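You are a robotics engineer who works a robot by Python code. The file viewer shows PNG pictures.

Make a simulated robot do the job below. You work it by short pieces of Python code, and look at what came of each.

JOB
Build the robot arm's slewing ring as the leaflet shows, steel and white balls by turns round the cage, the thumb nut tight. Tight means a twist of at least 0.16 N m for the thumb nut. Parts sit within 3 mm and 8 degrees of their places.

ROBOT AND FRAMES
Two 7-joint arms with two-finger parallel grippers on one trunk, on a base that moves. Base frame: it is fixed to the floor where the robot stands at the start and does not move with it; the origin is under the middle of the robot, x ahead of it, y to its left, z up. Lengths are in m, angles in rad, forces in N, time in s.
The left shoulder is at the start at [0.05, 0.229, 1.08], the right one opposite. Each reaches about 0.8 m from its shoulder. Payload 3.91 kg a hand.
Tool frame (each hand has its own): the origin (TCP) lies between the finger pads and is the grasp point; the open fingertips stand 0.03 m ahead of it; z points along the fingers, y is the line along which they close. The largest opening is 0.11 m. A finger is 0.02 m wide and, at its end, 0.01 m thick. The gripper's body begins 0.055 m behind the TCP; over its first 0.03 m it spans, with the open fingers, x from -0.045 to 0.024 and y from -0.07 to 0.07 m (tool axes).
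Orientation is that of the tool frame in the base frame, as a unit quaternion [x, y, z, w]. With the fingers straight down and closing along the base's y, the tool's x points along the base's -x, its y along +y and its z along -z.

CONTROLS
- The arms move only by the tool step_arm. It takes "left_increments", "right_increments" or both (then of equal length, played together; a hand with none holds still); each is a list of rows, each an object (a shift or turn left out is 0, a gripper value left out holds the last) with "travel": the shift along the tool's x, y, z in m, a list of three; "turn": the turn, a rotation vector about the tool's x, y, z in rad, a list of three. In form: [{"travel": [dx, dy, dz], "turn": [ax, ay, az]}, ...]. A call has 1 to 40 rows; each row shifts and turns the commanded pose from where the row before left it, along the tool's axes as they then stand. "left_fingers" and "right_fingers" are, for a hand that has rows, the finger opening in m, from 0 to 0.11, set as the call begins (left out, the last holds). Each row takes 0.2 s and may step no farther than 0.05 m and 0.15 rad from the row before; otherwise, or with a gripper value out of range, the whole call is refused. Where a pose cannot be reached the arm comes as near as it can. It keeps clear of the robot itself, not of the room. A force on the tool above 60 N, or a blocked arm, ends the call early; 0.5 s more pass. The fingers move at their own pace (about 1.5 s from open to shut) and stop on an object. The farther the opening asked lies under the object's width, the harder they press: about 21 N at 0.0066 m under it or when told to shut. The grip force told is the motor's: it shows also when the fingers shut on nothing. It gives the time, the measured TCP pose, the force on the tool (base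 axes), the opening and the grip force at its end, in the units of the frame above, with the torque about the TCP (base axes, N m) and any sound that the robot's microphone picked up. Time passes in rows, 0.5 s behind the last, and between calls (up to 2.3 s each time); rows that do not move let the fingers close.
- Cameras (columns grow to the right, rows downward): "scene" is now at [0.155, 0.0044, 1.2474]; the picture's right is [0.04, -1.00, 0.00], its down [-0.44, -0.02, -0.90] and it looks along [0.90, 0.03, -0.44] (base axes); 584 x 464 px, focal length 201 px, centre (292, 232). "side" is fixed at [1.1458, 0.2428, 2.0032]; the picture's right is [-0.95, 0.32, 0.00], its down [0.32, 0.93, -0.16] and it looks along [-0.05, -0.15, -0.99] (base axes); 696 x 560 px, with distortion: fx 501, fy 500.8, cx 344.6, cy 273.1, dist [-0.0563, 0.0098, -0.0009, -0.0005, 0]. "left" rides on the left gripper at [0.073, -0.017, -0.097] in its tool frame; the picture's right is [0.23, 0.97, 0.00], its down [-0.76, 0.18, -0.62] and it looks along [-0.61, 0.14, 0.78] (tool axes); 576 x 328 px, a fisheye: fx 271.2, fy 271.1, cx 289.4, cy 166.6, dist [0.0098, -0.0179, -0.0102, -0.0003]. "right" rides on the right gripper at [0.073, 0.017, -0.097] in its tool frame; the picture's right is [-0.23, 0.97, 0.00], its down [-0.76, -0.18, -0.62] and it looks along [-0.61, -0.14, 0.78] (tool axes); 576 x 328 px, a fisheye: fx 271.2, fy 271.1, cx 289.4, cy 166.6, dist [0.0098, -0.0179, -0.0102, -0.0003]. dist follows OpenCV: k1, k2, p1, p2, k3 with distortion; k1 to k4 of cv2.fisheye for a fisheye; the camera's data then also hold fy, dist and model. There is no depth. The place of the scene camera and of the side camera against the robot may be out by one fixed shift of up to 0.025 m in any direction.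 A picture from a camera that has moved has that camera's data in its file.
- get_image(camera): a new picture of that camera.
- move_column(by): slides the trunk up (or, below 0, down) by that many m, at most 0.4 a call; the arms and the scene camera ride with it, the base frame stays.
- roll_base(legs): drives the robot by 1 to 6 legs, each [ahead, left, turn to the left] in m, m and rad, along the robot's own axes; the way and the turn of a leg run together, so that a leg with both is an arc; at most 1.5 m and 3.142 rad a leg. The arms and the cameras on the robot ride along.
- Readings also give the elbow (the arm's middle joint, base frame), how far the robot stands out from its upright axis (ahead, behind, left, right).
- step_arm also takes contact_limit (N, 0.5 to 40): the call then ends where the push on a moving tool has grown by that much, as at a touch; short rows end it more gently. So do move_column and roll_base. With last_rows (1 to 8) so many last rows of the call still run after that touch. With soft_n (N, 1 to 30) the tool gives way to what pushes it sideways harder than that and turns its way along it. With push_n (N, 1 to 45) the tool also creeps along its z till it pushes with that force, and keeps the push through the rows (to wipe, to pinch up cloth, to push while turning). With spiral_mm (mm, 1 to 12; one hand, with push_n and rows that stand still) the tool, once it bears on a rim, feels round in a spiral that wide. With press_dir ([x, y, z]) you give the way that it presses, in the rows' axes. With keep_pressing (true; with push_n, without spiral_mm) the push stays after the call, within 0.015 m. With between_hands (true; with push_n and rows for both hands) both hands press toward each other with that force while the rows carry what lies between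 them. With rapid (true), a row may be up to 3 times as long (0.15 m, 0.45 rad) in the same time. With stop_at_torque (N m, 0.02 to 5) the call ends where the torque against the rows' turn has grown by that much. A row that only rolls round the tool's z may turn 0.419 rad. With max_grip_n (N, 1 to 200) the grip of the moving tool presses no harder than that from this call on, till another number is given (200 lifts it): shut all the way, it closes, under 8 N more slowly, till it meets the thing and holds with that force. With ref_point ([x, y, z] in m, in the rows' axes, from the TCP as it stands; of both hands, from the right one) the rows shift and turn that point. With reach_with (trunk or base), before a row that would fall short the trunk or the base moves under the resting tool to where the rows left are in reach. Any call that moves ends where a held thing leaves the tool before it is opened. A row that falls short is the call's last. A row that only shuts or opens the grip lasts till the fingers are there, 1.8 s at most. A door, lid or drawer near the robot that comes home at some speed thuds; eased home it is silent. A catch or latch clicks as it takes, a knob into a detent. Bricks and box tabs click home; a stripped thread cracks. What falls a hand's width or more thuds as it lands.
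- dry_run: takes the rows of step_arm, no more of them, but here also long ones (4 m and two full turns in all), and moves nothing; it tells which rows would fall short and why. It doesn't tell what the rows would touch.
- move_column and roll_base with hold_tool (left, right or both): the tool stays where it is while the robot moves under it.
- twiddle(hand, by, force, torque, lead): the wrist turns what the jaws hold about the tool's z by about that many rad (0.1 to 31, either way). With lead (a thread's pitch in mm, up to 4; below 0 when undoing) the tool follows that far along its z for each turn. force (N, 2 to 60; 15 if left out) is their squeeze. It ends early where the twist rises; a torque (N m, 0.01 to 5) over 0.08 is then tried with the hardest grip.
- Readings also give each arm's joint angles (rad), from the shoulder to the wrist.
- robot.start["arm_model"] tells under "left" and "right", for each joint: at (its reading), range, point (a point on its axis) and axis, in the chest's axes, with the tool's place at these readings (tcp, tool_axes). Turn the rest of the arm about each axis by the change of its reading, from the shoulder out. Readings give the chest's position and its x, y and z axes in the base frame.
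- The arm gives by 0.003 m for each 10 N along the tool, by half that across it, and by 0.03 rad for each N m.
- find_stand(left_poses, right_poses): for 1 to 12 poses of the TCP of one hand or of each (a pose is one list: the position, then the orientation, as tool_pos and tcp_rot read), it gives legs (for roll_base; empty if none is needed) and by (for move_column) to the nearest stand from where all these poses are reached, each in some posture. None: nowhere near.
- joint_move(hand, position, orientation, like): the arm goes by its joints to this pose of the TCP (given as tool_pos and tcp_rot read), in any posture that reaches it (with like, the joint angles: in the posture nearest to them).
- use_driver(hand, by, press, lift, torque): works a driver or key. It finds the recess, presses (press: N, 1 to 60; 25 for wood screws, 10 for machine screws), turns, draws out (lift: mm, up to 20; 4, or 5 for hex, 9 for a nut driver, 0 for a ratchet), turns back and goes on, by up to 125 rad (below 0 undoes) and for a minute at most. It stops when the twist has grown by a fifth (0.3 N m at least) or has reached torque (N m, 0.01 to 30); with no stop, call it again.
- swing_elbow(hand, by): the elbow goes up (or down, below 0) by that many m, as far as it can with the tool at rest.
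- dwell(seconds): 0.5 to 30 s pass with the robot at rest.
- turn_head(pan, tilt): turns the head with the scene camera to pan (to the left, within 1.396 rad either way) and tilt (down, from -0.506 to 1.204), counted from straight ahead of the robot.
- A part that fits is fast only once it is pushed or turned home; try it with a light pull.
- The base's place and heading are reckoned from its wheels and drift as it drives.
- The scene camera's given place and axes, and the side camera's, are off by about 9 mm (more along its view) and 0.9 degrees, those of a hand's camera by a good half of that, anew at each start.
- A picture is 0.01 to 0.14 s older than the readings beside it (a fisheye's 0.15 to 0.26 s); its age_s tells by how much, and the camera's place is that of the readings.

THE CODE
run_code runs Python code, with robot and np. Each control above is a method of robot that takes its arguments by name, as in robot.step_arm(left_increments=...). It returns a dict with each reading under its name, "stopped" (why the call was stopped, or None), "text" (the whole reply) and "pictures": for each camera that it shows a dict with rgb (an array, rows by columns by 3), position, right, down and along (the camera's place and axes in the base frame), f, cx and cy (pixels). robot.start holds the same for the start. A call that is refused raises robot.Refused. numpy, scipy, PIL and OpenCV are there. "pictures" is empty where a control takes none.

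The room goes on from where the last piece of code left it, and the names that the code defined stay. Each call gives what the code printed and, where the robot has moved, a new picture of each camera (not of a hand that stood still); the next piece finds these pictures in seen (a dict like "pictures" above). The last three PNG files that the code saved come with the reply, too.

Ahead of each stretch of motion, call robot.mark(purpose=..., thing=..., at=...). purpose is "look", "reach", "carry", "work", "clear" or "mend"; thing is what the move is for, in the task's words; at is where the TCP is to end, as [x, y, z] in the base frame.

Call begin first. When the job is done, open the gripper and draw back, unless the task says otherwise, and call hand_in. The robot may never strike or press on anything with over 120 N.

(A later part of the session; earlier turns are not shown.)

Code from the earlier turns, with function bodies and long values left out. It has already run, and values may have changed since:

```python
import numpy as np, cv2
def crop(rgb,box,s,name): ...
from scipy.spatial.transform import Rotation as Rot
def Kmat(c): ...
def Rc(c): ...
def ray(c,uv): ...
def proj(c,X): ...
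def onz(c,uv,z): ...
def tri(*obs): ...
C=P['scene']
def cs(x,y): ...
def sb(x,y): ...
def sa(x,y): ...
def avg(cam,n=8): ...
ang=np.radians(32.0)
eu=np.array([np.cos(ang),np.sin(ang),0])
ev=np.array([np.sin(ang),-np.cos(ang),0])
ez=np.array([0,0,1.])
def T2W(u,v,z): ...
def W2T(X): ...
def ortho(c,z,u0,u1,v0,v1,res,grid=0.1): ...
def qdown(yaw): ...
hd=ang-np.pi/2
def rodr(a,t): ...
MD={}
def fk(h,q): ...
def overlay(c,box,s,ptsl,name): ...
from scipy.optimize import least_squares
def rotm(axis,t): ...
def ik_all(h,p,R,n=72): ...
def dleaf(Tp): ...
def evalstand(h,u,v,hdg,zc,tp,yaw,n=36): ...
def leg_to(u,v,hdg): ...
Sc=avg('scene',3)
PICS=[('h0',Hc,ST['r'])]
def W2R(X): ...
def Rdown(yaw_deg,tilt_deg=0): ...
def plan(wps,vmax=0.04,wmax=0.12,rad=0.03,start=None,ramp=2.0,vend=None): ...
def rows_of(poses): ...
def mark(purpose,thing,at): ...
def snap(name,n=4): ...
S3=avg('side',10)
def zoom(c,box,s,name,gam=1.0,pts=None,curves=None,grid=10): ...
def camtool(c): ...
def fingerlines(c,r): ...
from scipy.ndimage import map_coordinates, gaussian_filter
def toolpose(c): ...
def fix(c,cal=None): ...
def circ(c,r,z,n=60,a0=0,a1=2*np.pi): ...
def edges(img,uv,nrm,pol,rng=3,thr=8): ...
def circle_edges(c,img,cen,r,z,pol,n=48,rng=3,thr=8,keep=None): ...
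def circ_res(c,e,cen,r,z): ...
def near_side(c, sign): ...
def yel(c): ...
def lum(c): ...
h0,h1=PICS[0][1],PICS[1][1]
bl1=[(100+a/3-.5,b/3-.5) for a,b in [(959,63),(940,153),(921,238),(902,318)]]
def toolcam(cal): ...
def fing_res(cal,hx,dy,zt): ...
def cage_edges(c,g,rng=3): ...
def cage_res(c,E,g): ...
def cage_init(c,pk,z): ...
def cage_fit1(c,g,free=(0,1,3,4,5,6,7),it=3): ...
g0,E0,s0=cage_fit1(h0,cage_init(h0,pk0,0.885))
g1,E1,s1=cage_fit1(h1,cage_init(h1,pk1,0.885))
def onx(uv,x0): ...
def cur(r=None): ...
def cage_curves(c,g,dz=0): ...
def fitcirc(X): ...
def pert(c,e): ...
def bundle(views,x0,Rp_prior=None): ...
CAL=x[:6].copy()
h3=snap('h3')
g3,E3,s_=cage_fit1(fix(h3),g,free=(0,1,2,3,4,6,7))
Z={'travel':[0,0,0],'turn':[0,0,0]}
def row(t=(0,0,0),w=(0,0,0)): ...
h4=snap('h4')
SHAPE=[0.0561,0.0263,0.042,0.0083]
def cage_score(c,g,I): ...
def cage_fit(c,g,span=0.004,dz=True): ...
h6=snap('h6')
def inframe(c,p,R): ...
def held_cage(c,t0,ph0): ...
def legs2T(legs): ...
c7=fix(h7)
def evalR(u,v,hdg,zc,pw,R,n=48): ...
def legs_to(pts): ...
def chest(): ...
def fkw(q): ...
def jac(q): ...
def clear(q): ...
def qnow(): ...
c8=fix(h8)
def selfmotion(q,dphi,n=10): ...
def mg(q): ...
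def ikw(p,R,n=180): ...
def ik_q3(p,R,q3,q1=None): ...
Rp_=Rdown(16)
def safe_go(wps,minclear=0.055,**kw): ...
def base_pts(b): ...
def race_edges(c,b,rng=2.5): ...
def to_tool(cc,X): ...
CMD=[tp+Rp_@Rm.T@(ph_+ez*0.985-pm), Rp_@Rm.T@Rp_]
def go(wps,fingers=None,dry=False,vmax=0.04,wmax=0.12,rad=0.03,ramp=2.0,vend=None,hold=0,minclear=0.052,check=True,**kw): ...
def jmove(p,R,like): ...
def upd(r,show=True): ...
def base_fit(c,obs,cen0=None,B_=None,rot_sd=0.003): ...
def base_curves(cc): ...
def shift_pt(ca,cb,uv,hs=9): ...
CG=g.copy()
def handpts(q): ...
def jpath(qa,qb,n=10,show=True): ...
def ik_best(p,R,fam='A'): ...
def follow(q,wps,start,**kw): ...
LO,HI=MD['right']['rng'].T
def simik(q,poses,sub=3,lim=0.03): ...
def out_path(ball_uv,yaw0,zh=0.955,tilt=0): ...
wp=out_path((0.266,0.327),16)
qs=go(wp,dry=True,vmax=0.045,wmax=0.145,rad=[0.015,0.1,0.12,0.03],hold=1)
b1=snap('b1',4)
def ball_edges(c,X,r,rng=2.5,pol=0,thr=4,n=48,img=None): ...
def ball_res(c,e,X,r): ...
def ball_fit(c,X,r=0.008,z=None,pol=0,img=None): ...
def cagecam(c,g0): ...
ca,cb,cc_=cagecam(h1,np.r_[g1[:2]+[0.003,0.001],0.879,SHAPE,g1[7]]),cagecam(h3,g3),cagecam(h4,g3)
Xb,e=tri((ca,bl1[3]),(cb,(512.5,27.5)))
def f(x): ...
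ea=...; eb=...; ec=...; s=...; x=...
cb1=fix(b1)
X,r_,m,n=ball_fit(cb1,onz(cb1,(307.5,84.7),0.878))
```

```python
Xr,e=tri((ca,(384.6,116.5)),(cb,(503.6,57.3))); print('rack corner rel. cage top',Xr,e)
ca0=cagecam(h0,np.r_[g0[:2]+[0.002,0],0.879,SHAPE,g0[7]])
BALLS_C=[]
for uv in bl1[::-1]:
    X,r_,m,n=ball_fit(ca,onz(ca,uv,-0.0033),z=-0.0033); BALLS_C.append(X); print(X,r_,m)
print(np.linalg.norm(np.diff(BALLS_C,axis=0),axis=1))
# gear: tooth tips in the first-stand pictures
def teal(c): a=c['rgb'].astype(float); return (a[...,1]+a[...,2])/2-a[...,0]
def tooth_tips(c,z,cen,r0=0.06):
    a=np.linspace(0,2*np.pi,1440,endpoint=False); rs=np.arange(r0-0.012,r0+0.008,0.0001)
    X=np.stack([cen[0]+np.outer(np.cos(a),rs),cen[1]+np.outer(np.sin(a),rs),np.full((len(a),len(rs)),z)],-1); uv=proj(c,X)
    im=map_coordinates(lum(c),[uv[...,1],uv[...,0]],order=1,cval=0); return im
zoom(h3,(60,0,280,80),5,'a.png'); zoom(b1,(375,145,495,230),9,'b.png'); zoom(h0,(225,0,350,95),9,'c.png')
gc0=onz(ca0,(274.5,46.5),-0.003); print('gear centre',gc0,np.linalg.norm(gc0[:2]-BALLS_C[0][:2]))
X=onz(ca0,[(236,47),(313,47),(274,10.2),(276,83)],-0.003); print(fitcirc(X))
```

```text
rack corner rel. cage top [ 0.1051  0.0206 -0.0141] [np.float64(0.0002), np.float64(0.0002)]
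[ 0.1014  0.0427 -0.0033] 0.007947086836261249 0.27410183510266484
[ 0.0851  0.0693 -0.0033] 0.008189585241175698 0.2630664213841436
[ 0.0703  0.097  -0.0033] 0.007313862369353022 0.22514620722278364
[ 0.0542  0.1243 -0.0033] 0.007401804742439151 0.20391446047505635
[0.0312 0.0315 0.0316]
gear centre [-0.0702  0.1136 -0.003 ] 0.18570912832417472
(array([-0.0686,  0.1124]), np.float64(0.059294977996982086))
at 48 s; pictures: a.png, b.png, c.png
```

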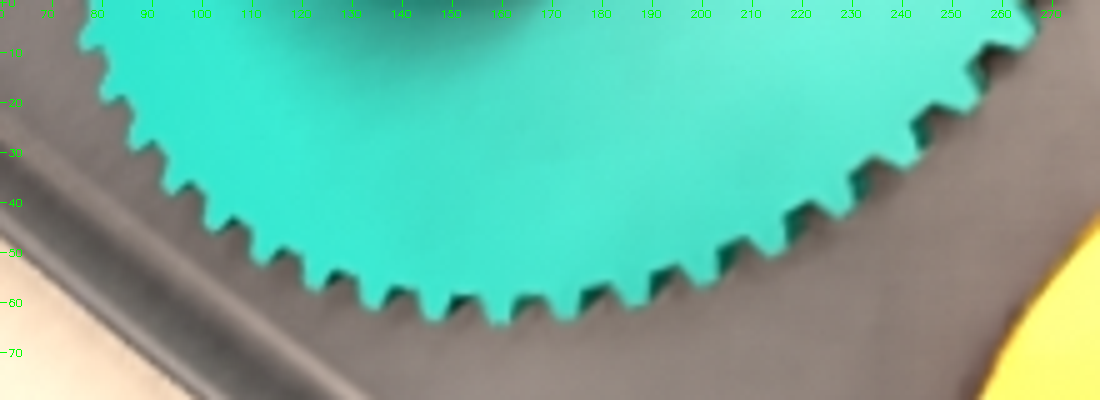

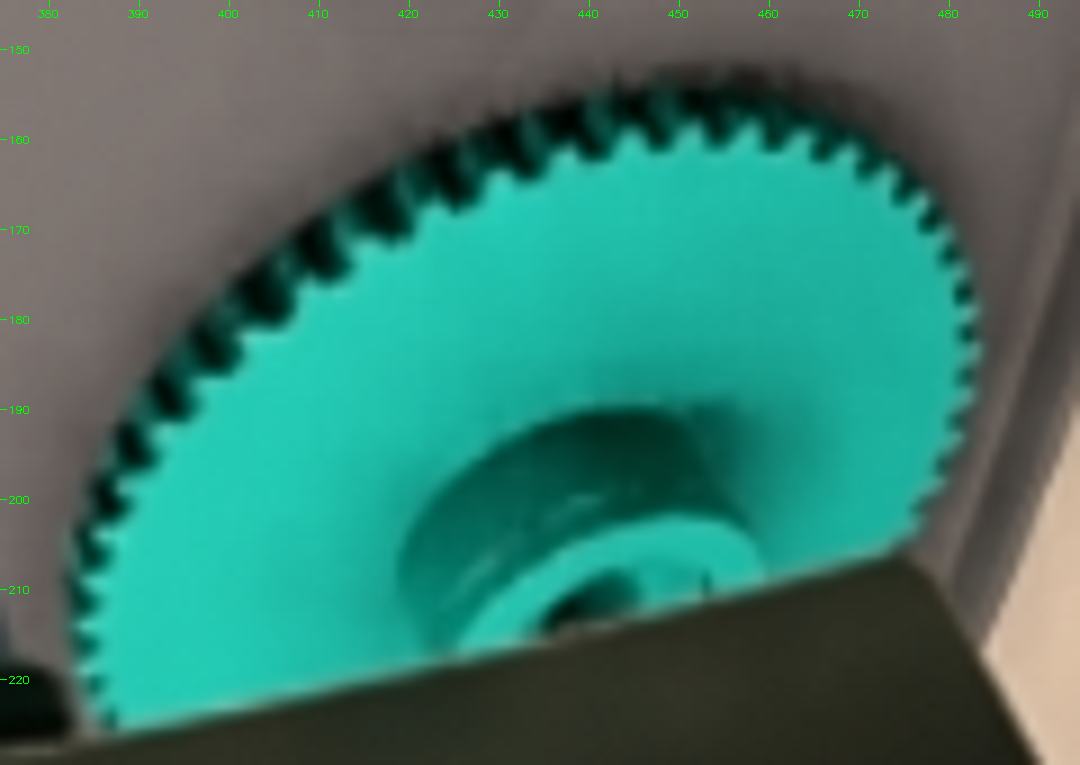

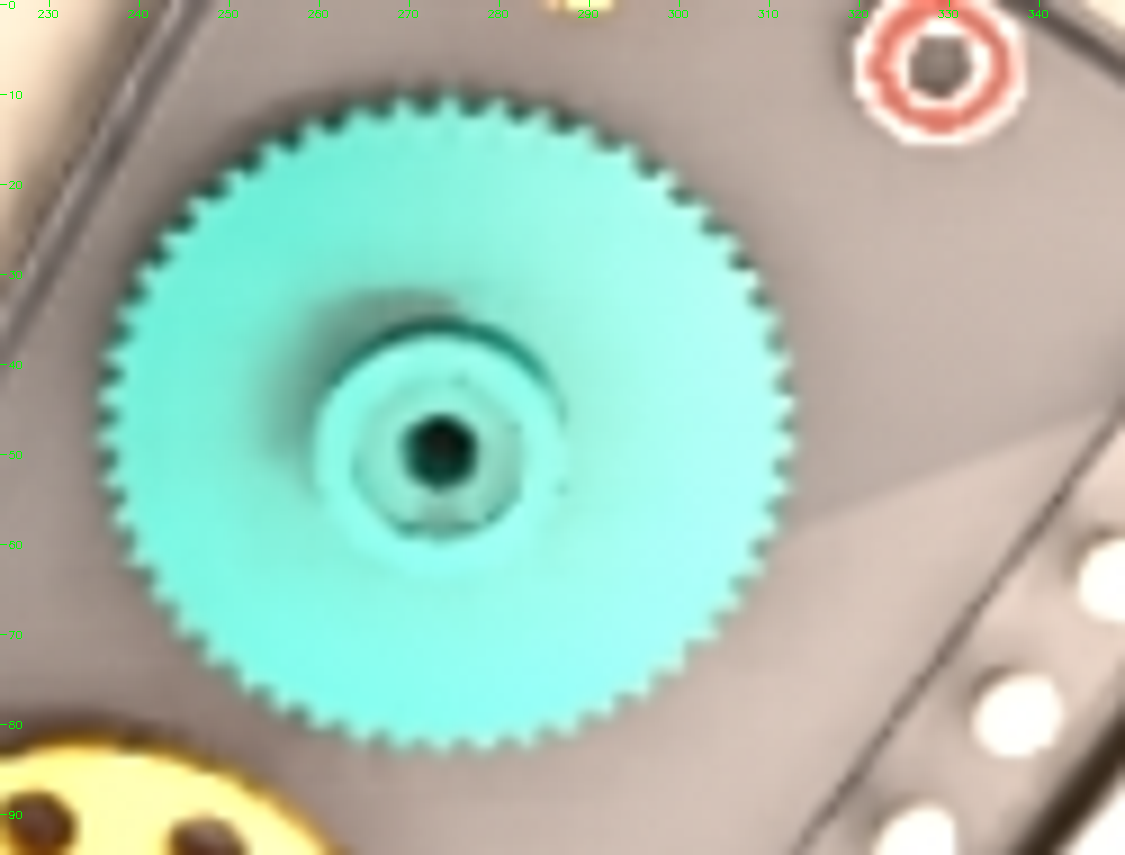

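```python
zoom(b1,(250,50,340,120),11,'a.png',0.7)
Xb=onz(cb1,(307.9,85.2),0.875); print('ball',W2T(Xb),to_tool(cb1,Xb))
for n,uv,z in (('rim outer',(265.5,85),0.879),('rim inner',(270.5,85),0.879),('rim foot',(279.5,85),0.867),('rack L',(289.5,88),0.870),('rack R',(327,82),0.870)):
    print(n,W2T(onz(cb1,uv,z))-W2T(Xb))
print('s2',W2T(onz(cb1,(314.5,124.3),0.875))-W2T(Xb))
print('rim line',W2T(onz(cb1,[(258.5,42),(270.5,85),(291,160),(312,236)],0.879)))
print(W2T(CMD[0]),W2T(toolpose(b1)[0]),W2T(fkw(qnow())[0]))
```

```text
ball [0.2518 0.332  0.875 ] [0.0039 0.0181 0.0814]
rim outer [0.0273 0.0078 0.004 ]
rim inner [0.024 0.007 0.004]
rim foot [ 0.0198  0.0013 -0.008 ]
rack L [ 0.0131 -0.0014 -0.005 ]
rack R [-0.0134 -0.0022 -0.005 ]
s2 [ 0.0009 -0.0312  0.    ]
rim line [[0.2759 0.3694 0.879 ]
 [0.2758 0.3391 0.879 ]
 [0.2759 0.2753 0.879 ]
 [0.2757 0.175  0.879 ]]
[0.266 0.327 0.955] [0.2696 0.328  0.9565] [0.2689 0.3289 0.9548]
at 48 s; pictures: a.png
```

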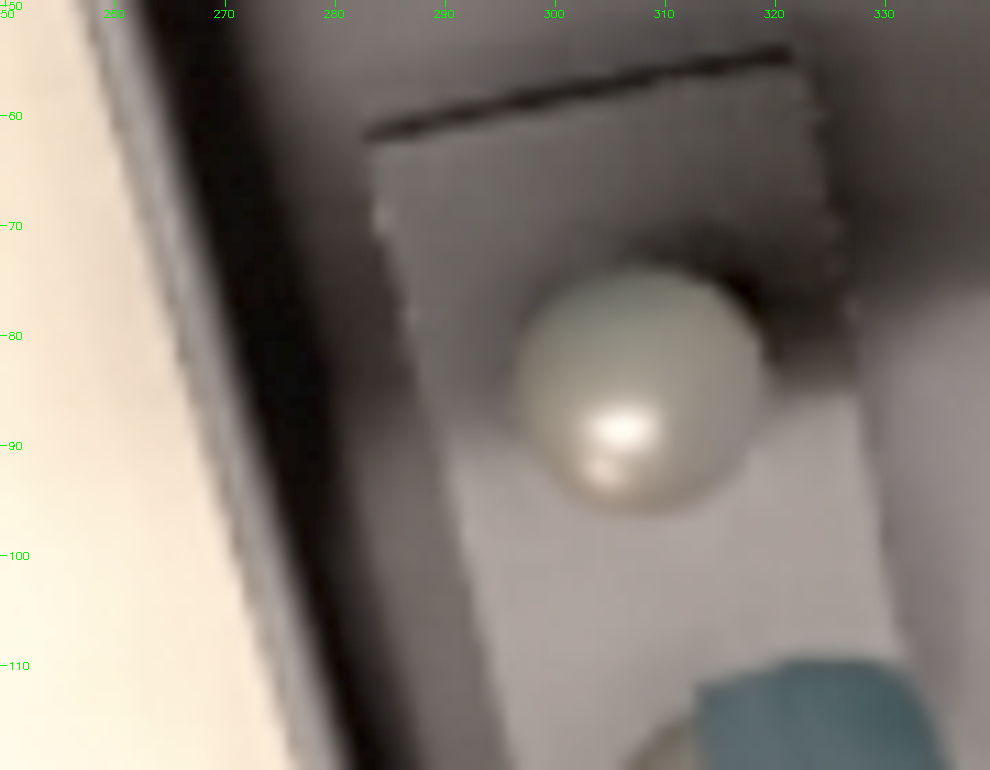

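```python
t_=to_tool(cb1,Xb); pt_=CMD[0]+CMD[1]@np.array([t_[0],t_[1]+0.0005,t_[2]-0.041])
go([(pt_+ez*0.012,None),(pt_,None)],fingers=0.0215,vmax=0.014,rad=0.01,hold=2)
```

```text
pred q [ 2.01  2.32 -1.84  0.92 -1.84  1.44 -0.4 ] clear [0.365 0.467] vmax 0.426 margin 0.2 rows 7
t 49.4 stopped None | tcp [0.2488 0.3312 0.9129] F [-1.1, -0.3, -0.8] T [-0.03, 0.01, -0.02] w 0.0211 0.0
   q [2.002, 2.32, -1.859, 0.908, -1.819, 1.426, -0.403] elbow [0.382 0.066 1.153] chest z 1.2387 {'right_mean force': [-0.31, -0.05, -0.06]}
   err mm [ 0.6  1.1 -1.4] rot [ 0.004  -0.0021  0.0005]
at 49 s; pictures: scene, right, side
```

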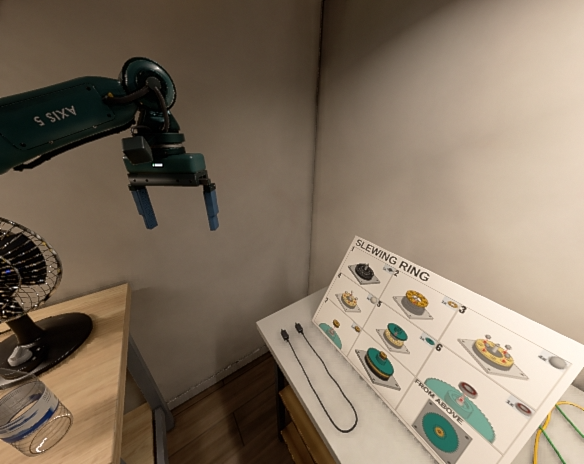

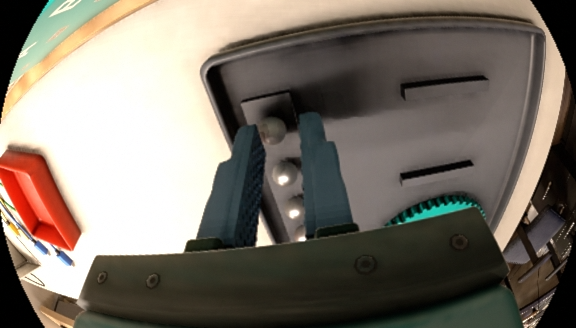

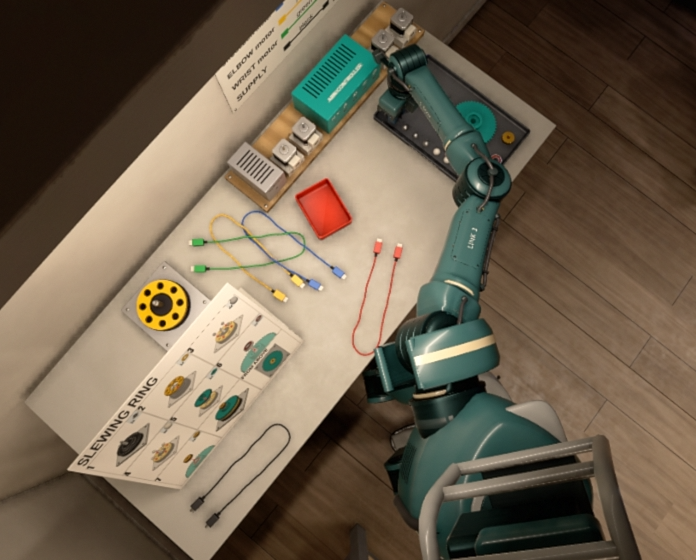

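```python
b2=snap('b2',4); cb2=fix(b2)
X,r_,m,n=ball_fit(cb2,Xb,z=0.875); print(W2T(X),r_,m,n,to_tool(cb2,X))
X2,r_,m,n=ball_fit(cb2,X); print(W2T(X2),m,n,to_tool(cb2,X2))
print(W2T(CMD[0]),W2T(toolpose(b2)[0]),W2T(fkw(qnow())[0]))
zoom(b2,(210,70,350,170),7,'a.png',0.7,curves=[ball_edges(cb2,X,0.008)[1]]);
```

```text
[0.253  0.3315 0.875 ] 0.008358269166002779 0.39049481326174784 23 [ 0.0013 -0.0043  0.0382]
[0.2519 0.3353 0.8833] 0.3774500207754516 24 [ 0.005  -0.0032  0.03  ]
[0.2474 0.3309 0.9146] [0.2485 0.3303 0.9132] [0.2478 0.3308 0.9121]
at 49 s; pictures: a.png
```

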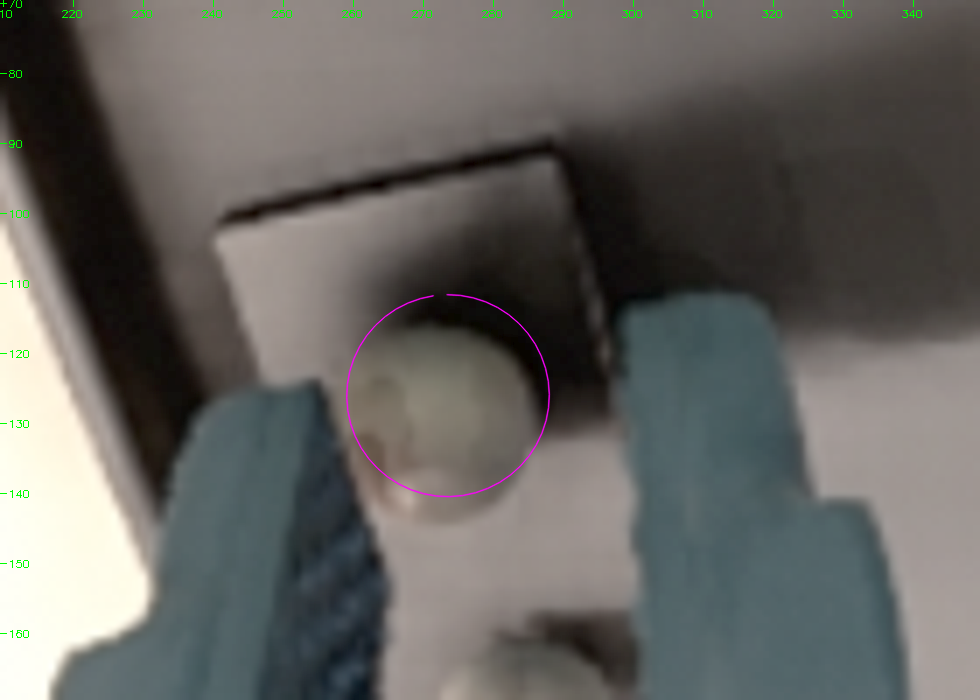

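```python
zoom(b2,(385,65,495,195),7,'a.png',0.7); zoom(b1,(395,40,485,150),8,'b.png',0.7)
F1=dict(rl=(283.3,62.5),rr=(321.5,55.2),s1=(307.9,85.2)); F2=dict(rl=(240.3,103.3),rr=(288.8,91.8),s1=(271.7,130.2))
for zr in (0.866,0.87,0.874):
    for k in F1:
        z=zr+(0.005 if k=='s1' else 0); a=onz(cb1,F1[k],z); b=onz(cb2,F2[k],z); print(zr,k,W2T(a),W2T(b),(W2T(b)-W2T(a))[:2]*1000,to_tool(cb2,b))
for r in (PICS[-2][2],PICS[-1][2]):
    q=np.array(r['right_joint angles']); p,R=fkw(q)[:2]; print(Rot.from_matrix(R@CMD[1].T).as_rotvec())
```

```text
0.866 rl [0.2652 0.3488 0.866 ] [0.2693 0.3456 0.866 ] [ 4.1288 -3.1977] [ 0.0154 -0.0206  0.0473]
0.866 rr [0.2386 0.3487 0.866 ] [0.241 0.346 0.866] [ 2.3737 -2.7349] [0.0157 0.0077 0.0471]
0.866 s1 [0.2519 0.3305 0.871 ] [0.2555 0.3269 0.871 ] [ 3.5994 -3.545 ] [-0.0033 -0.0068  0.0422]
0.87 rl [0.2649 0.3499 0.87  ] [0.2681 0.3472 0.87  ] [ 3.279  -2.6886] [ 0.017  -0.0194  0.0432]
0.87 rr [0.2389 0.3498 0.87  ] [0.2406 0.3476 0.87  ] [ 1.7556 -2.2384] [0.0174 0.0081 0.0431]
0.87 s1 [0.2518 0.332  0.875 ] [0.2546 0.3292 0.875 ] [ 2.8274 -2.863 ] [-0.0011 -0.006   0.0382]
0.874 rl [0.2645 0.351  0.874 ] [0.2669 0.3489 0.874 ] [ 2.4291 -2.1795] [ 0.0187 -0.0182  0.0392]
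0.874 rr [0.2391 0.3509 0.874 ] [0.2402 0.3492 0.874 ] [ 1.1375 -1.7419] [0.019  0.0085 0.0391]
0.874 s1 [0.2517 0.3336 0.879 ] [0.2538 0.3314 0.879 ] [ 2.0555 -2.181 ] [ 0.0012 -0.0051  0.0342]
[ 0.0025 -0.0032  0.0076]
[ 0.0037 -0.0025 -0.0008]
at 49 s; pictures: a.png, b.png
```

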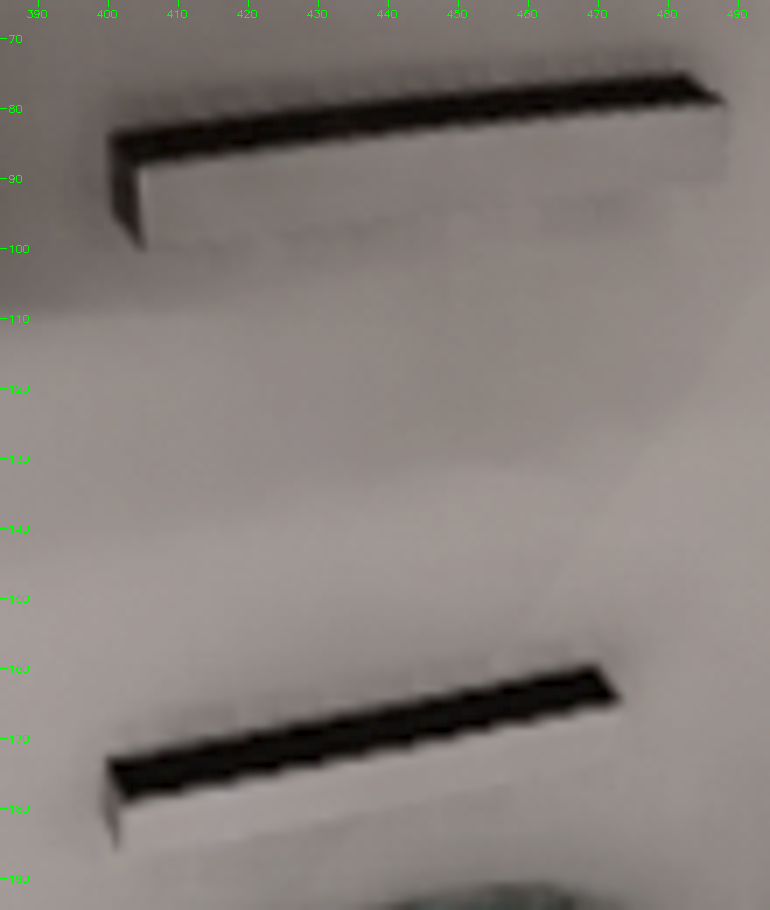

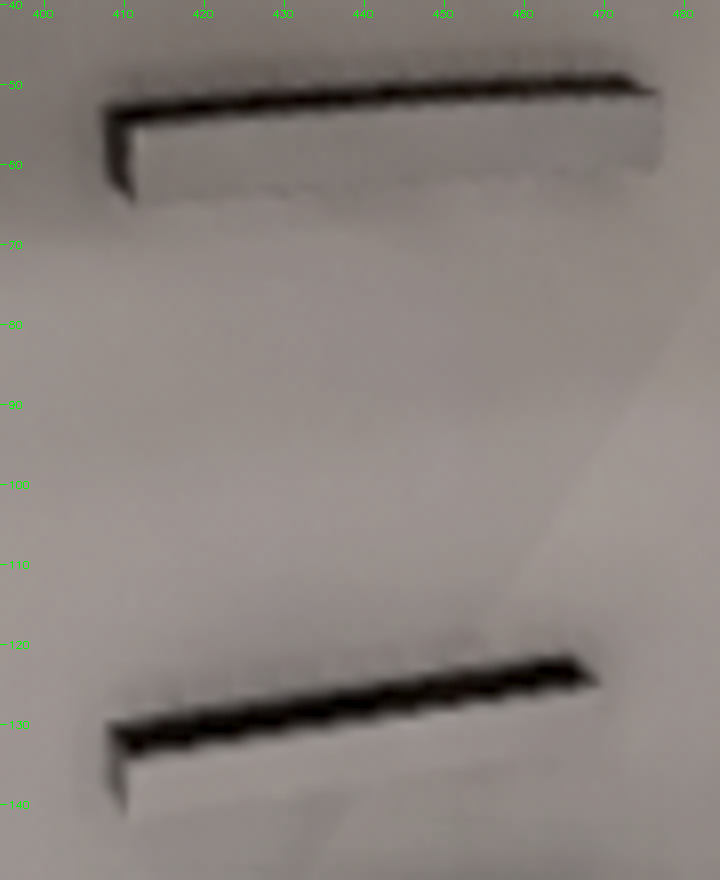

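```python
R1=[(411.3,55.3),(477,51),(410.5,134),(469.5,124.7)]; R2=[(404.8,88.3),(488.3,79.3),(402,179.2),(473.5,164.5)]
for z in (0.868,0.872,0.876,0.88):
    a=W2T(onz(cb1,R1,z)); b=W2T(onz(cb2,R2,z)); dd=lambda a:np.round([np.linalg.norm(a[0]-a[1]),np.linalg.norm(a[2]-a[3]),np.linalg.norm(a[0]-a[2]),np.linalg.norm(a[1]-a[3])],4)
    print(z,dd(a),dd(b),((b-a)[:,:2]*1000).round(1).tolist(), 'rack-rail',(W2T(onz(cb1,F1['rl'],z-0.002))-a[1])[0].round(4),(W2T(onz(cb2,F2['rl'],z-0.002))-b[1])[0].round(4))
c6=fix(h6); zoom(h6,(190,15,280,110),9,'a.png',0.7)
for z in (0.868,0.872,0.876):
    a=W2T(onz(c6,[(202.5,27.3),(262,32),(202,88.3)],z)); print(z,a.round(4).tolist())
```

```text
0.868 [0.0594 0.0596 0.0674 0.0678] [0.061  0.0612 0.0697 0.0695] [[1.2, -3.3], [-0.3, -3.6], [1.2, -5.5], [-0.4, -5.4]] rack-rail 0.1502 0.1546
0.872 [0.0581 0.0583 0.0659 0.0663] [0.0592 0.0595 0.0676 0.0675] [[1.1, -2.7], [0.0, -3.0], [1.1, -4.4], [-0.1, -4.3]] rack-rail 0.1468 0.1501
0.876 [0.0568 0.057  0.0644 0.0648] [0.0574 0.0577 0.0656 0.0655] [[0.9, -2.1], [0.3, -2.4], [0.9, -3.3], [0.2, -3.1]] rack-rail 0.1435 0.1456
0.88 [0.0555 0.0557 0.0629 0.0633] [0.0556 0.0559 0.0636 0.0635] [[0.8, -1.5], [0.7, -1.8], [0.8, -2.1], [0.5, -2.0]] rack-rail 0.1402 0.1411
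0.868 [[0.111, 0.261, 0.868], [0.172, 0.2601, 0.868], [0.1133, 0.3299, 0.868]]
0.872 [[0.1121, 0.2602, 0.872], [0.1722, 0.2594, 0.872], [0.1144, 0.3281, 0.872]]
0.876 [[0.1133, 0.2594, 0.876], [0.1725, 0.2586, 0.876], [0.1155, 0.3264, 0.876]]
at 49 s; pictures: a.png
```

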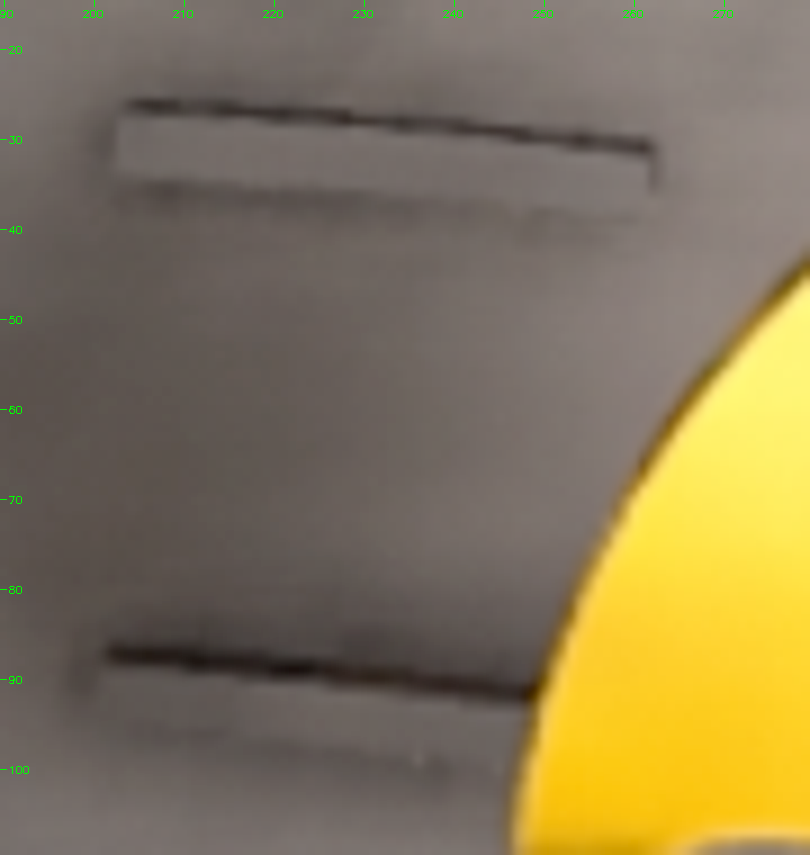

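```python
def track(ca,cb,uv,hs=9,sr=24):
    A=lum(ca).astype(np.float32); Bm=lum(cb).astype(np.float32)
    T=cv2.getRectSubPix(A,(2*hs+1,2*hs+1),tuple(map(float,uv))); W=cv2.getRectSubPix(Bm,(2*hs+2*sr+1,2*hs+2*sr+1),tuple(map(float,uv)))
    T=cv2.resize(T,None,fx=4,fy=4,interpolation=cv2.INTER_CUBIC); W=cv2.resize(W,None,fx=4,fy=4,interpolation=cv2.INTER_CUBIC)
    m=cv2.matchTemplate(W,T,cv2.TM_CCOEFF_NORMED); _,v,_,l=cv2.minMaxLoc(m); return (uv[0]+l[0]/4-sr,uv[1]+l[1]/4-sr),v
def tool_at(uv,zt):
    tcm=toolcam(CAL); d=ray(tcm,uv); return tcm['position']+d*(zt-tcm['position'][2])/d[2]
pt_=CMD[0]+CMD[1]@np.array([-0.0005,-0.0058,0])
go([(pt_,None)],vmax=0.004,hold=2)
b3=snap('b3',4)
zoom(b3,(210,70,350,170),7,'a.png',0.7,curves=[ball_edges(toolcam(CAL)|{'rgb':b3['rgb']},np.array([0,0,0.0385]),0.008)[1]]);
print(W2T(CMD[0]),W2T(toolpose(b3)[0]),W2T(fkw(qnow())[0]))
```

```text
pred q [ 1.99  2.34 -1.85  0.96 -1.82  1.43 -0.37] clear [0.365 0.478] vmax 0.426 margin 0.23 rows 5
t 50.5 stopped None | tcp [0.2518 0.3311 0.9134] F [0.3, -0.1, -0.4] T [-0.01, 0.0, 0.0] w 0.0211 0.1
   q [1.995, 2.332, -1.857, 0.946, -1.819, 1.429, -0.375] elbow [0.381 0.063 1.151] chest z 1.2387 {'right_mean force': [0.02, 0.6, 0.12]}
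   err mm [-0.3  0.6 -0.1] rot [ 0.0041 -0.003  -0.001 ]
[0.2532 0.3304 0.9146] [0.2532 0.3298 0.9145] [0.2533 0.3308 0.9135]
at 51 s; pictures: scene, right, side, a.png
```

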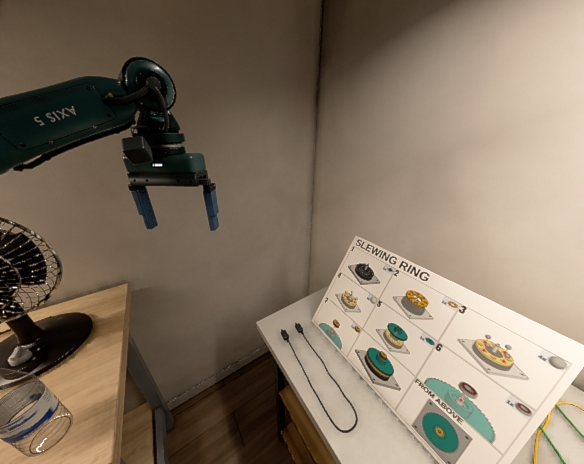

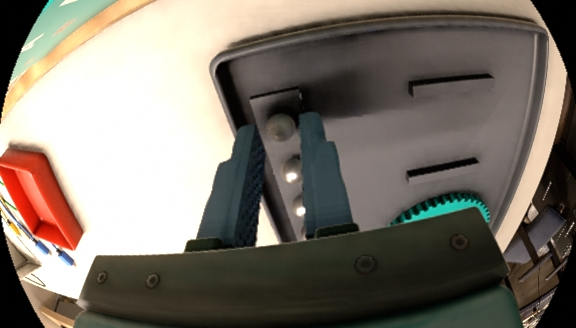

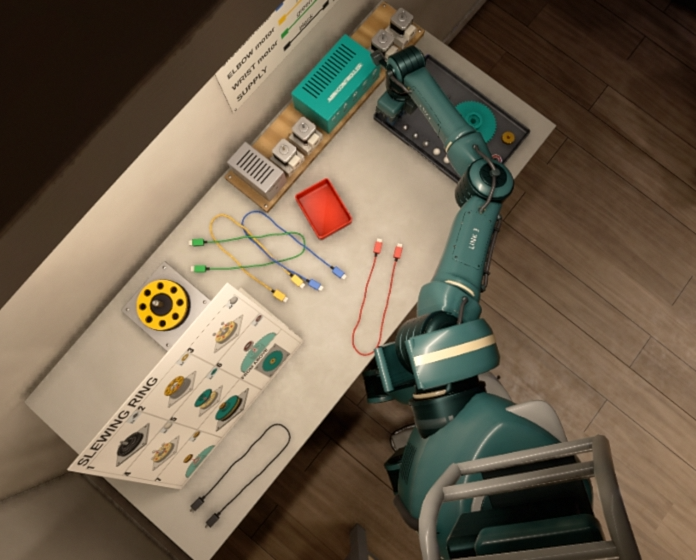

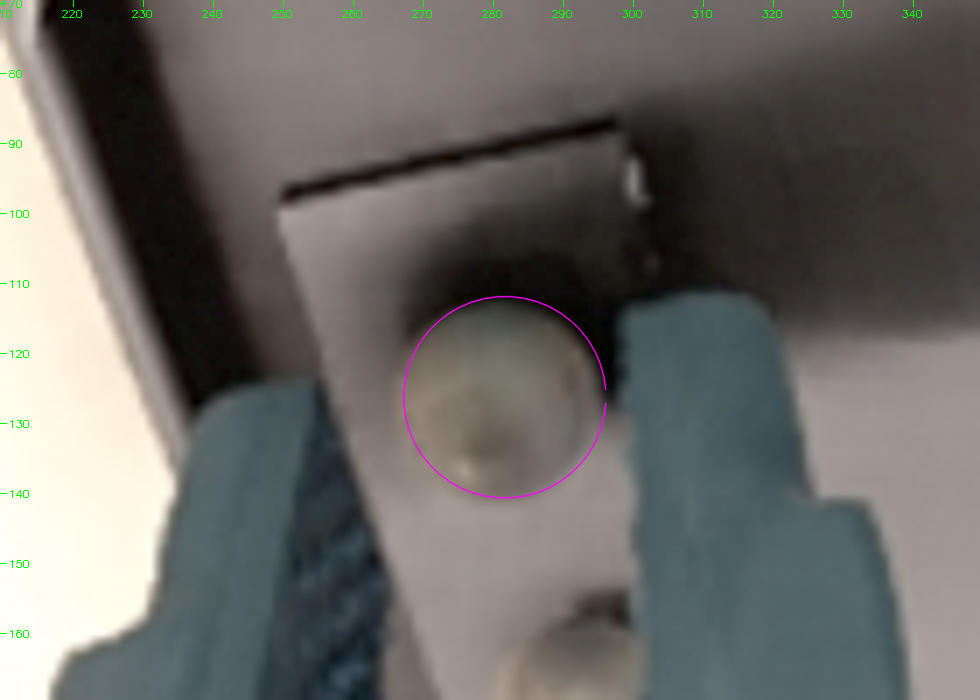

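```python
p_b=CMD[0].copy(); R_b=CMD[1].copy()
r=go([(p_b-ez*0.017,None)],vmax=0.002,ramp=0,contact_limit=2.0)
b4=snap('b4',4); print(W2T(p_b),W2T(toolpose(b4)[0]),W2T(fkw(qnow())[0]))
zoom(b4,(210,70,350,170),7,'a.png',0.7,curves=[ball_edges(toolcam(CAL)|{'rgb':b3['rgb']},np.array([0,0,0.025]),0.008)[1]]);
zoom(b4,(385,65,515,205),6,'b.png',0.7);
```

```text
pred q [ 2.03  2.33 -1.9   0.92 -1.83  1.4  -0.39] clear [0.365 0.478] vmax 0.425 margin 0.23 rows 9
t 53.1 stopped stopped in row 9 (right hand): the force on the tool changed by as much as was asked; the commanded pose now lies on the row's line, as far along as the tool got | tcp [0.2539 0.3304 0.8988] F [0.2, 0.0, 0.0] T [-0.02, 0.0, -0.01] w 0.0211 0.1
   q [2.025, 2.327, -1.899, 0.916, -1.82, 1.398, -0.387] elbow [0.38  0.066 1.147] chest z 1.2387 {'stopped in row 9 (right hand)': "the force on the tool changed by as much as was asked; the commanded pose now lies on the row's line, as far along as the tool got"}
   err mm [0.9 0.4 1.8] rot [ 0.0052 -0.0006 -0.0009]
[0.2532 0.3304 0.9146] [0.2542 0.3306 0.8994] [0.2534 0.3308 0.8988]
at 53 s; pictures: scene, right, side, a.png, b.png
```

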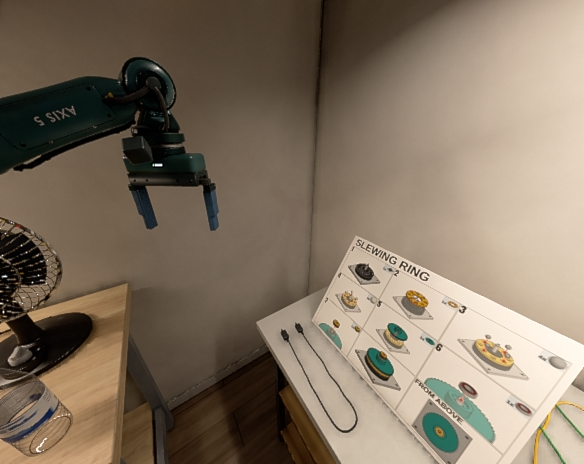

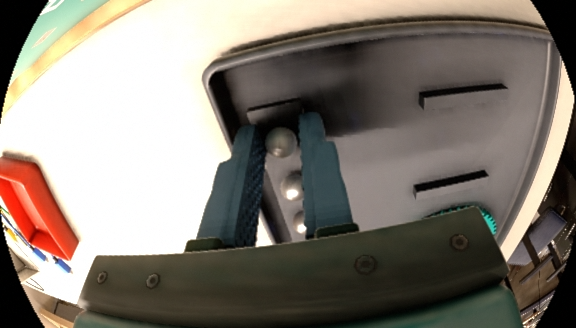

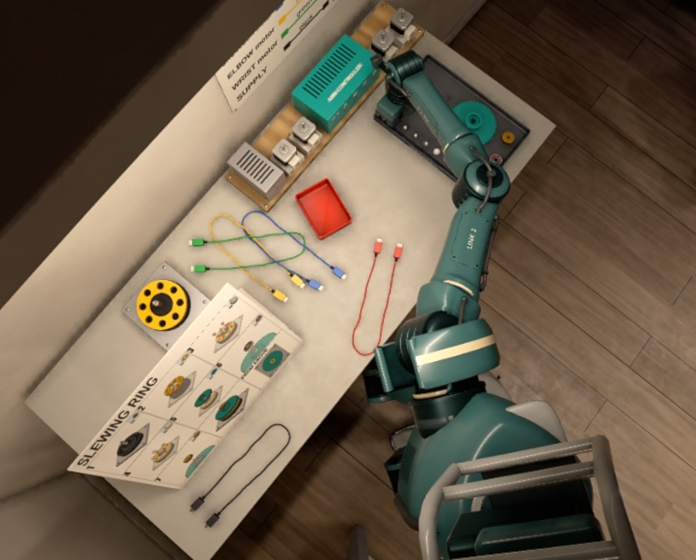

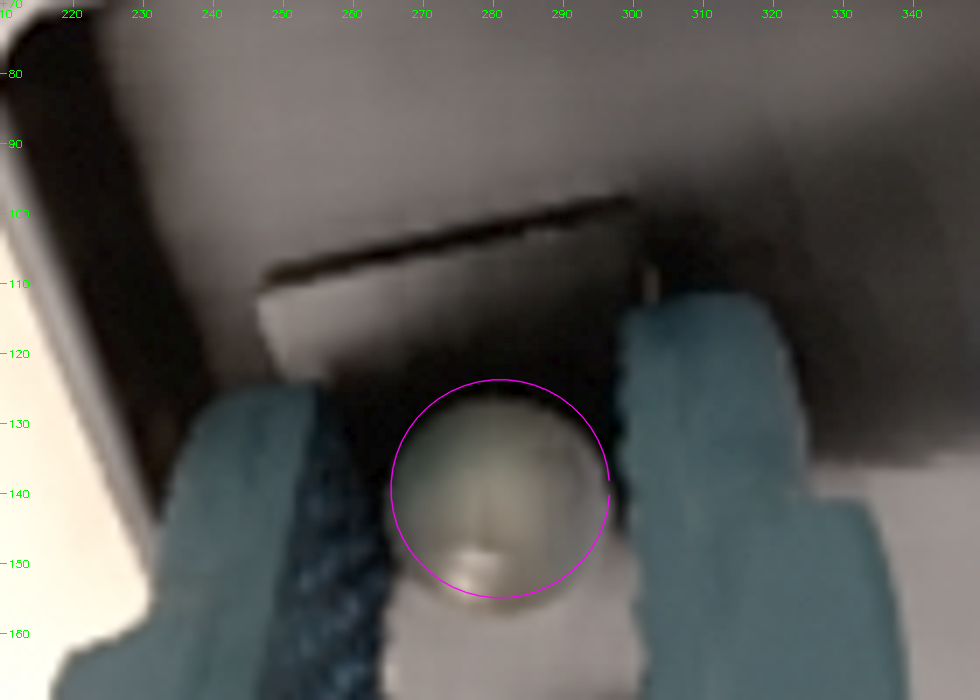

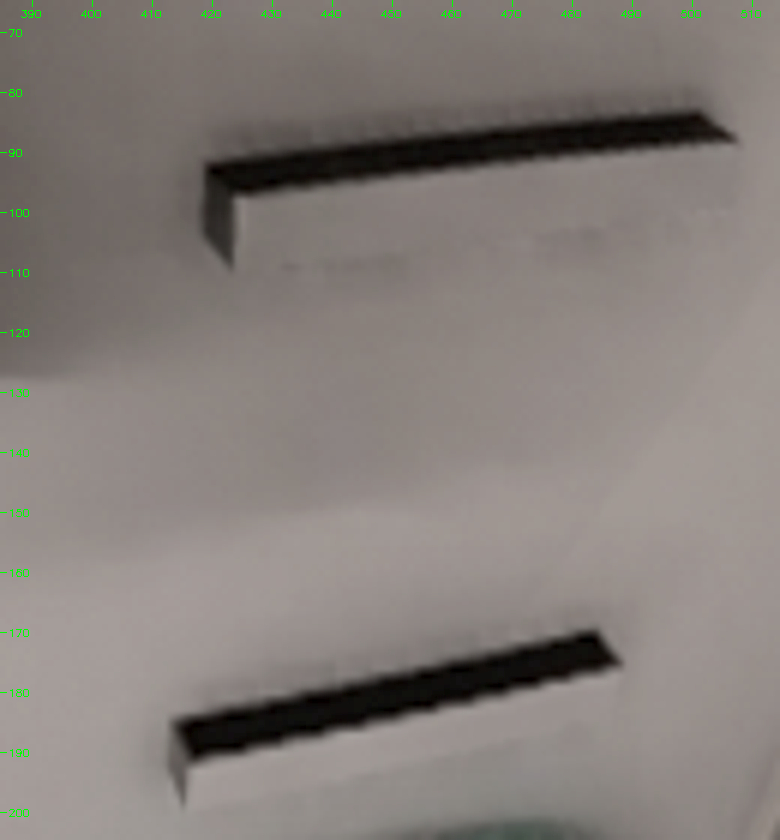

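```python
CMD[:]=[np.r_[p_b[:2],0.8992],R_b]
upd(robot.step_arm(right_increments=[Z],right_fingers=0.0,max_grip_n=12))
b5=snap('b5',4)
zoom(b5,(230,90,330,175),9,'a.png',0.7,curves=[ball_edges(toolcam(CAL)|{'rgb':b3['rgb']},np.array([0,0,0.024]),0.008)[1]]);
R4=[(423.8,97.2),(508,88.3),(416,192.3),(488.7,175.3)]
for zt in (0.026,0.028,0.03):
    a=np.array([tool_at(uv,zt) for uv in R4]); print(zt,np.round([np.linalg.norm(a[0]-a[1]),np.linalg.norm(a[2]-a[3]),np.linalg.norm(a[0]-a[2]),np.linalg.norm(a[1]-a[3])],4))
CC=np.r_[(fkw(np.array(PICS[[p[0] for p in PICS].index('h16')][2]['right_joint angles']))[0]+Rp_@np.array([0.0007,0.039,0]))[:2],0]; print('cage centre',W2T(CC))
CPH=CG[7]-ang
def pocket(k): a=k*np.pi/4-CPH; return CC+0.042*(np.cos(a)*eu+np.sin(a)*ev)   # k=0: +u, k=2: +v
ZC=0.9025
def place_pose(k,yaw,tilt,h,bt=(0,0,0.0245)):
    R=Rdown(yaw,tilt); return pocket(k)+ez*(ZC+h)-R@np.array(bt),R
def in_path(k,yaw,tilt,h=0.02,bt=(0,0,0.0245),start=None):
    p0,R0=start or CMD; y0=np.degrees(np.arctan2(*(-R0[:,0])[[1,0]])-hd); y0=(y0+270)%360-270
    pp,R=place_pose(k,yaw,tilt,h,bt); over=W2T(pp)[0]>0.915 and abs(W2T(pocket(k))[1]-0.452)<0.035
    hi=np.r_[pp[:2],0.99 if over else 0.975]
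    yy=lambda f:y0+(yaw-y0)*f
    return [(np.r_[p0[:2],0.965],None),(T2W(0.52,0.34,1.015),Rdown(yy(0.45))),(T2W(0.78,np.clip(W2T(pp)[1],0.43,0.46),1.0),Rdown(yy(0.87),tilt*0.6)),(hi,R),(pp,R)]
RAD=[0.03,0.12,0.1,0.025]
for k,yaw,tilt in ((2,20,0),(2,25,-6),(2,25,-10),(2,-90,-10),(2,-90,10),(0,20,0),(0,-90,0),(0,-90,10),(4,-90,0),(6,-90,0),(6,-90,10),(1,25,-8),(1,25,-12),(1,-90,12),(7,-90,0),(7,-90,10),(5,-90,0),(3,20,0)):
    wp=in_path(k,yaw,tilt,0.007); qs=simik(qnow(),plan(wp,0.045,0.145,RAD,tuple(CMD)),2); cl=np.array([clear(q) for q in qs[-10:]])
    print(k,yaw,tilt,len(qs),qs[-1].round(2),cl.min(0)[:2].round(3),cl[:,2].max().round(3),W2T(fkw(qs[-1])[2][5]).round(3))
```

```text
t 54.1 stopped None | tcp [0.2541 0.3305 0.8988] F [0.3, -0.1, -0.3] T [0.01, -0.01, 0.0] w 0.0148 10.5
   q [2.025, 2.327, -1.899, 0.916, -1.82, 1.4, -0.387] elbow [0.38  0.066 1.147] chest z 1.2387 {'right_mean force': [0.02, -0.05, -0.16]}
0.026 [0.0595 0.0597 0.0678 0.0671]
0.028 [0.0606 0.0607 0.069  0.0682]
0.03 [0.0616 0.0617 0.0701 0.0694]
cage centre [0.9376 0.4512 0.    ]
2 20 0 29 [ 1.45  0.71 -1.9   0.55 -1.26  1.28 -2.73] [0.052 0.055] 0.559 [0.938 0.493 1.124]
2 25 -6 30 [ 1.49  0.83 -1.91  0.82 -1.38  1.15 -2.66] [0.063 0.047] 0.556 [0.929 0.473 1.123]
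2 25 -10 30 [ 1.51  0.89 -1.93  0.94 -1.46  1.08 -2.57] [0.066 0.045] 0.55 [0.923 0.46  1.121]
2 -90 -10 20 [ 1.47  0.63 -1.99  0.51 -1.29  1.39 -0.76] [0.033 0.08 ] 0.561 [0.967 0.48  1.121]
2 -90 10 20 [ 1.51  0.85 -2.01  0.75 -1.1   1.1  -0.83] [0.073 0.081] 0.563 [0.901 0.493 1.121]
0 20 0 30 [ 1.49  0.71 -1.91  0.75 -1.32  1.26 -2.53] [0.053 0.044] 0.517 [0.98  0.45  1.124]
0 -90 0 21 [ 1.52  0.7  -1.99  0.75 -1.26  1.23 -0.62] [0.056 0.072] 0.522 [0.98  0.45  1.124]
0 -90 10 21 [ 1.55  0.83 -2.02  0.93 -1.18  1.05 -0.63] [0.063 0.071] 0.522 [0.942 0.45  1.121]
4 -90 0 19 [ 1.6   0.98 -2.06  1.09 -1.33  1.17 -0.57] [0.079 0.074] 0.524 [0.896 0.452 1.124]
6 -90 0 20 [ 1.62  0.93 -2.05  1.2  -1.37  1.17 -0.4 ] [0.062 0.053] 0.494 [0.937 0.409 1.124]
6 -90 10 20 [ 1.65  1.04 -2.09  1.31 -1.32  0.98 -0.44] [0.063 0.055] 0.494 [0.899 0.409 1.121]
1 25 -8 31 [ 1.49  0.79 -1.91  0.85 -1.43  1.12 -2.57] [0.057 0.045] 0.54 [0.955 0.453 1.122]
1 25 -12 31 [ 1.51  0.85 -1.92  0.97 -1.51  1.05 -2.48] [0.057 0.042] 0.535 [0.949 0.44  1.119]
1 -90 12 21 [ 1.51  0.82 -2.    0.77 -1.09  1.06 -0.79] [0.064 0.079] 0.55 [0.923 0.48  1.119]
7 -90 0 21 [ 1.57  0.81 -2.02  1.03 -1.33  1.19 -0.46] [0.06  0.053] 0.498 [0.967 0.421 1.124]
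7 -90 10 21 [ 1.6   0.93 -2.05  1.16 -1.27  1.01 -0.48] [0.063 0.054] 0.497 [0.929 0.421 1.121]
5 -90 0 19 [ 1.63  1.   -2.07  1.23 -1.38  1.16 -0.44] [0.068 0.057] 0.498 [0.907 0.422 1.124]
3 20 0 29 [ 1.5   0.88 -1.94  0.83 -1.31  1.24 -2.63] [0.072 0.055] 0.548 [0.909 0.482 1.124]
at 54 s; pictures: scene, right, side, a.png
```

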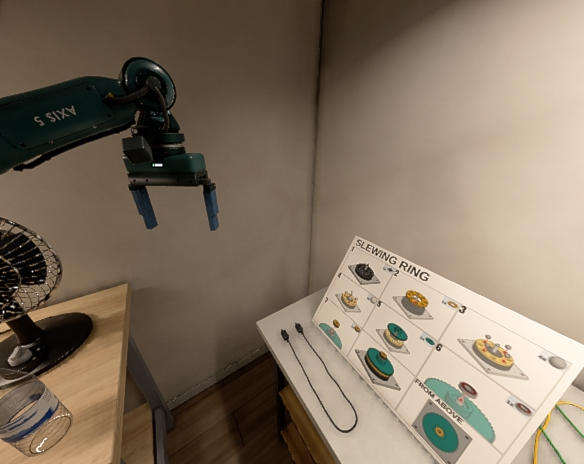

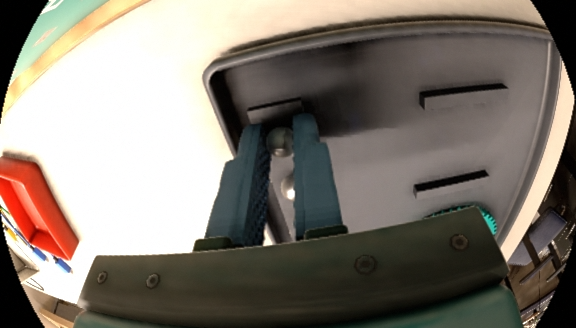

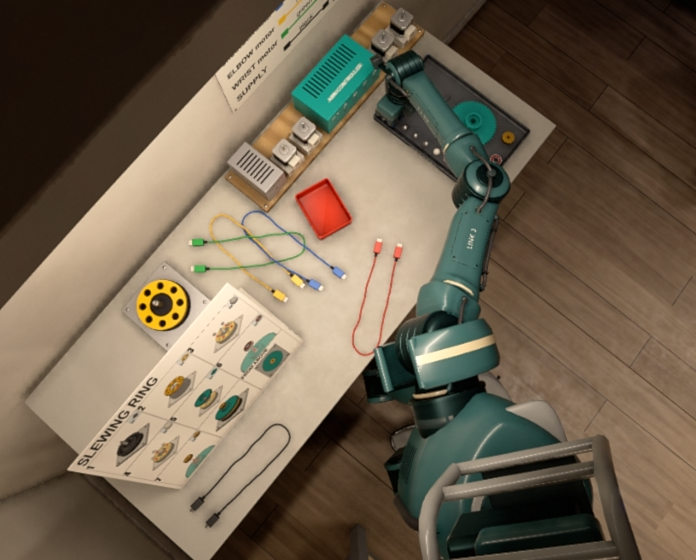

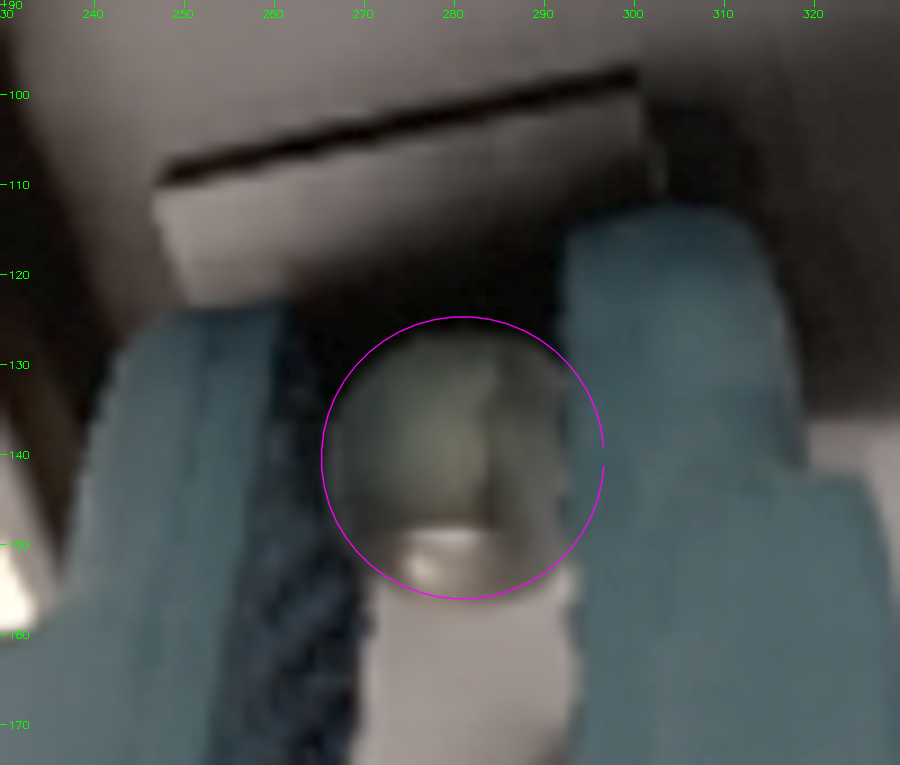

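```python
zoom(S3,(205,50,275,125),8,'a.png'); zoom(Sc,(405,150,475,260),8,'b.png'); zoom(C,(350,105,400,195),8,'c.png')
for a,b,c_ in (((232.5,110),(416,240),(361.3,183.5)),):
    X,e=tri((S3,a),(C,c_)); print(W2T(X),e)
    X,e=tri((S3,a),(Sc,b)); print(W2T(X),e)
X,e=tri((c7,(28,238)),(c8,(15,248))); print('hand',W2T(X),e)
```

```text
[0.5113 0.559  1.0163] [np.float64(0.0024), np.float64(0.0024)]
[0.5236 0.5327 1.071 ] [np.float64(0.0004), np.float64(0.0004)]
hand [-0.3625  0.9259  0.844 ] [np.float64(0.0057), np.float64(0.0057)]
at 54 s; pictures: a.png, b.png, c.png
```

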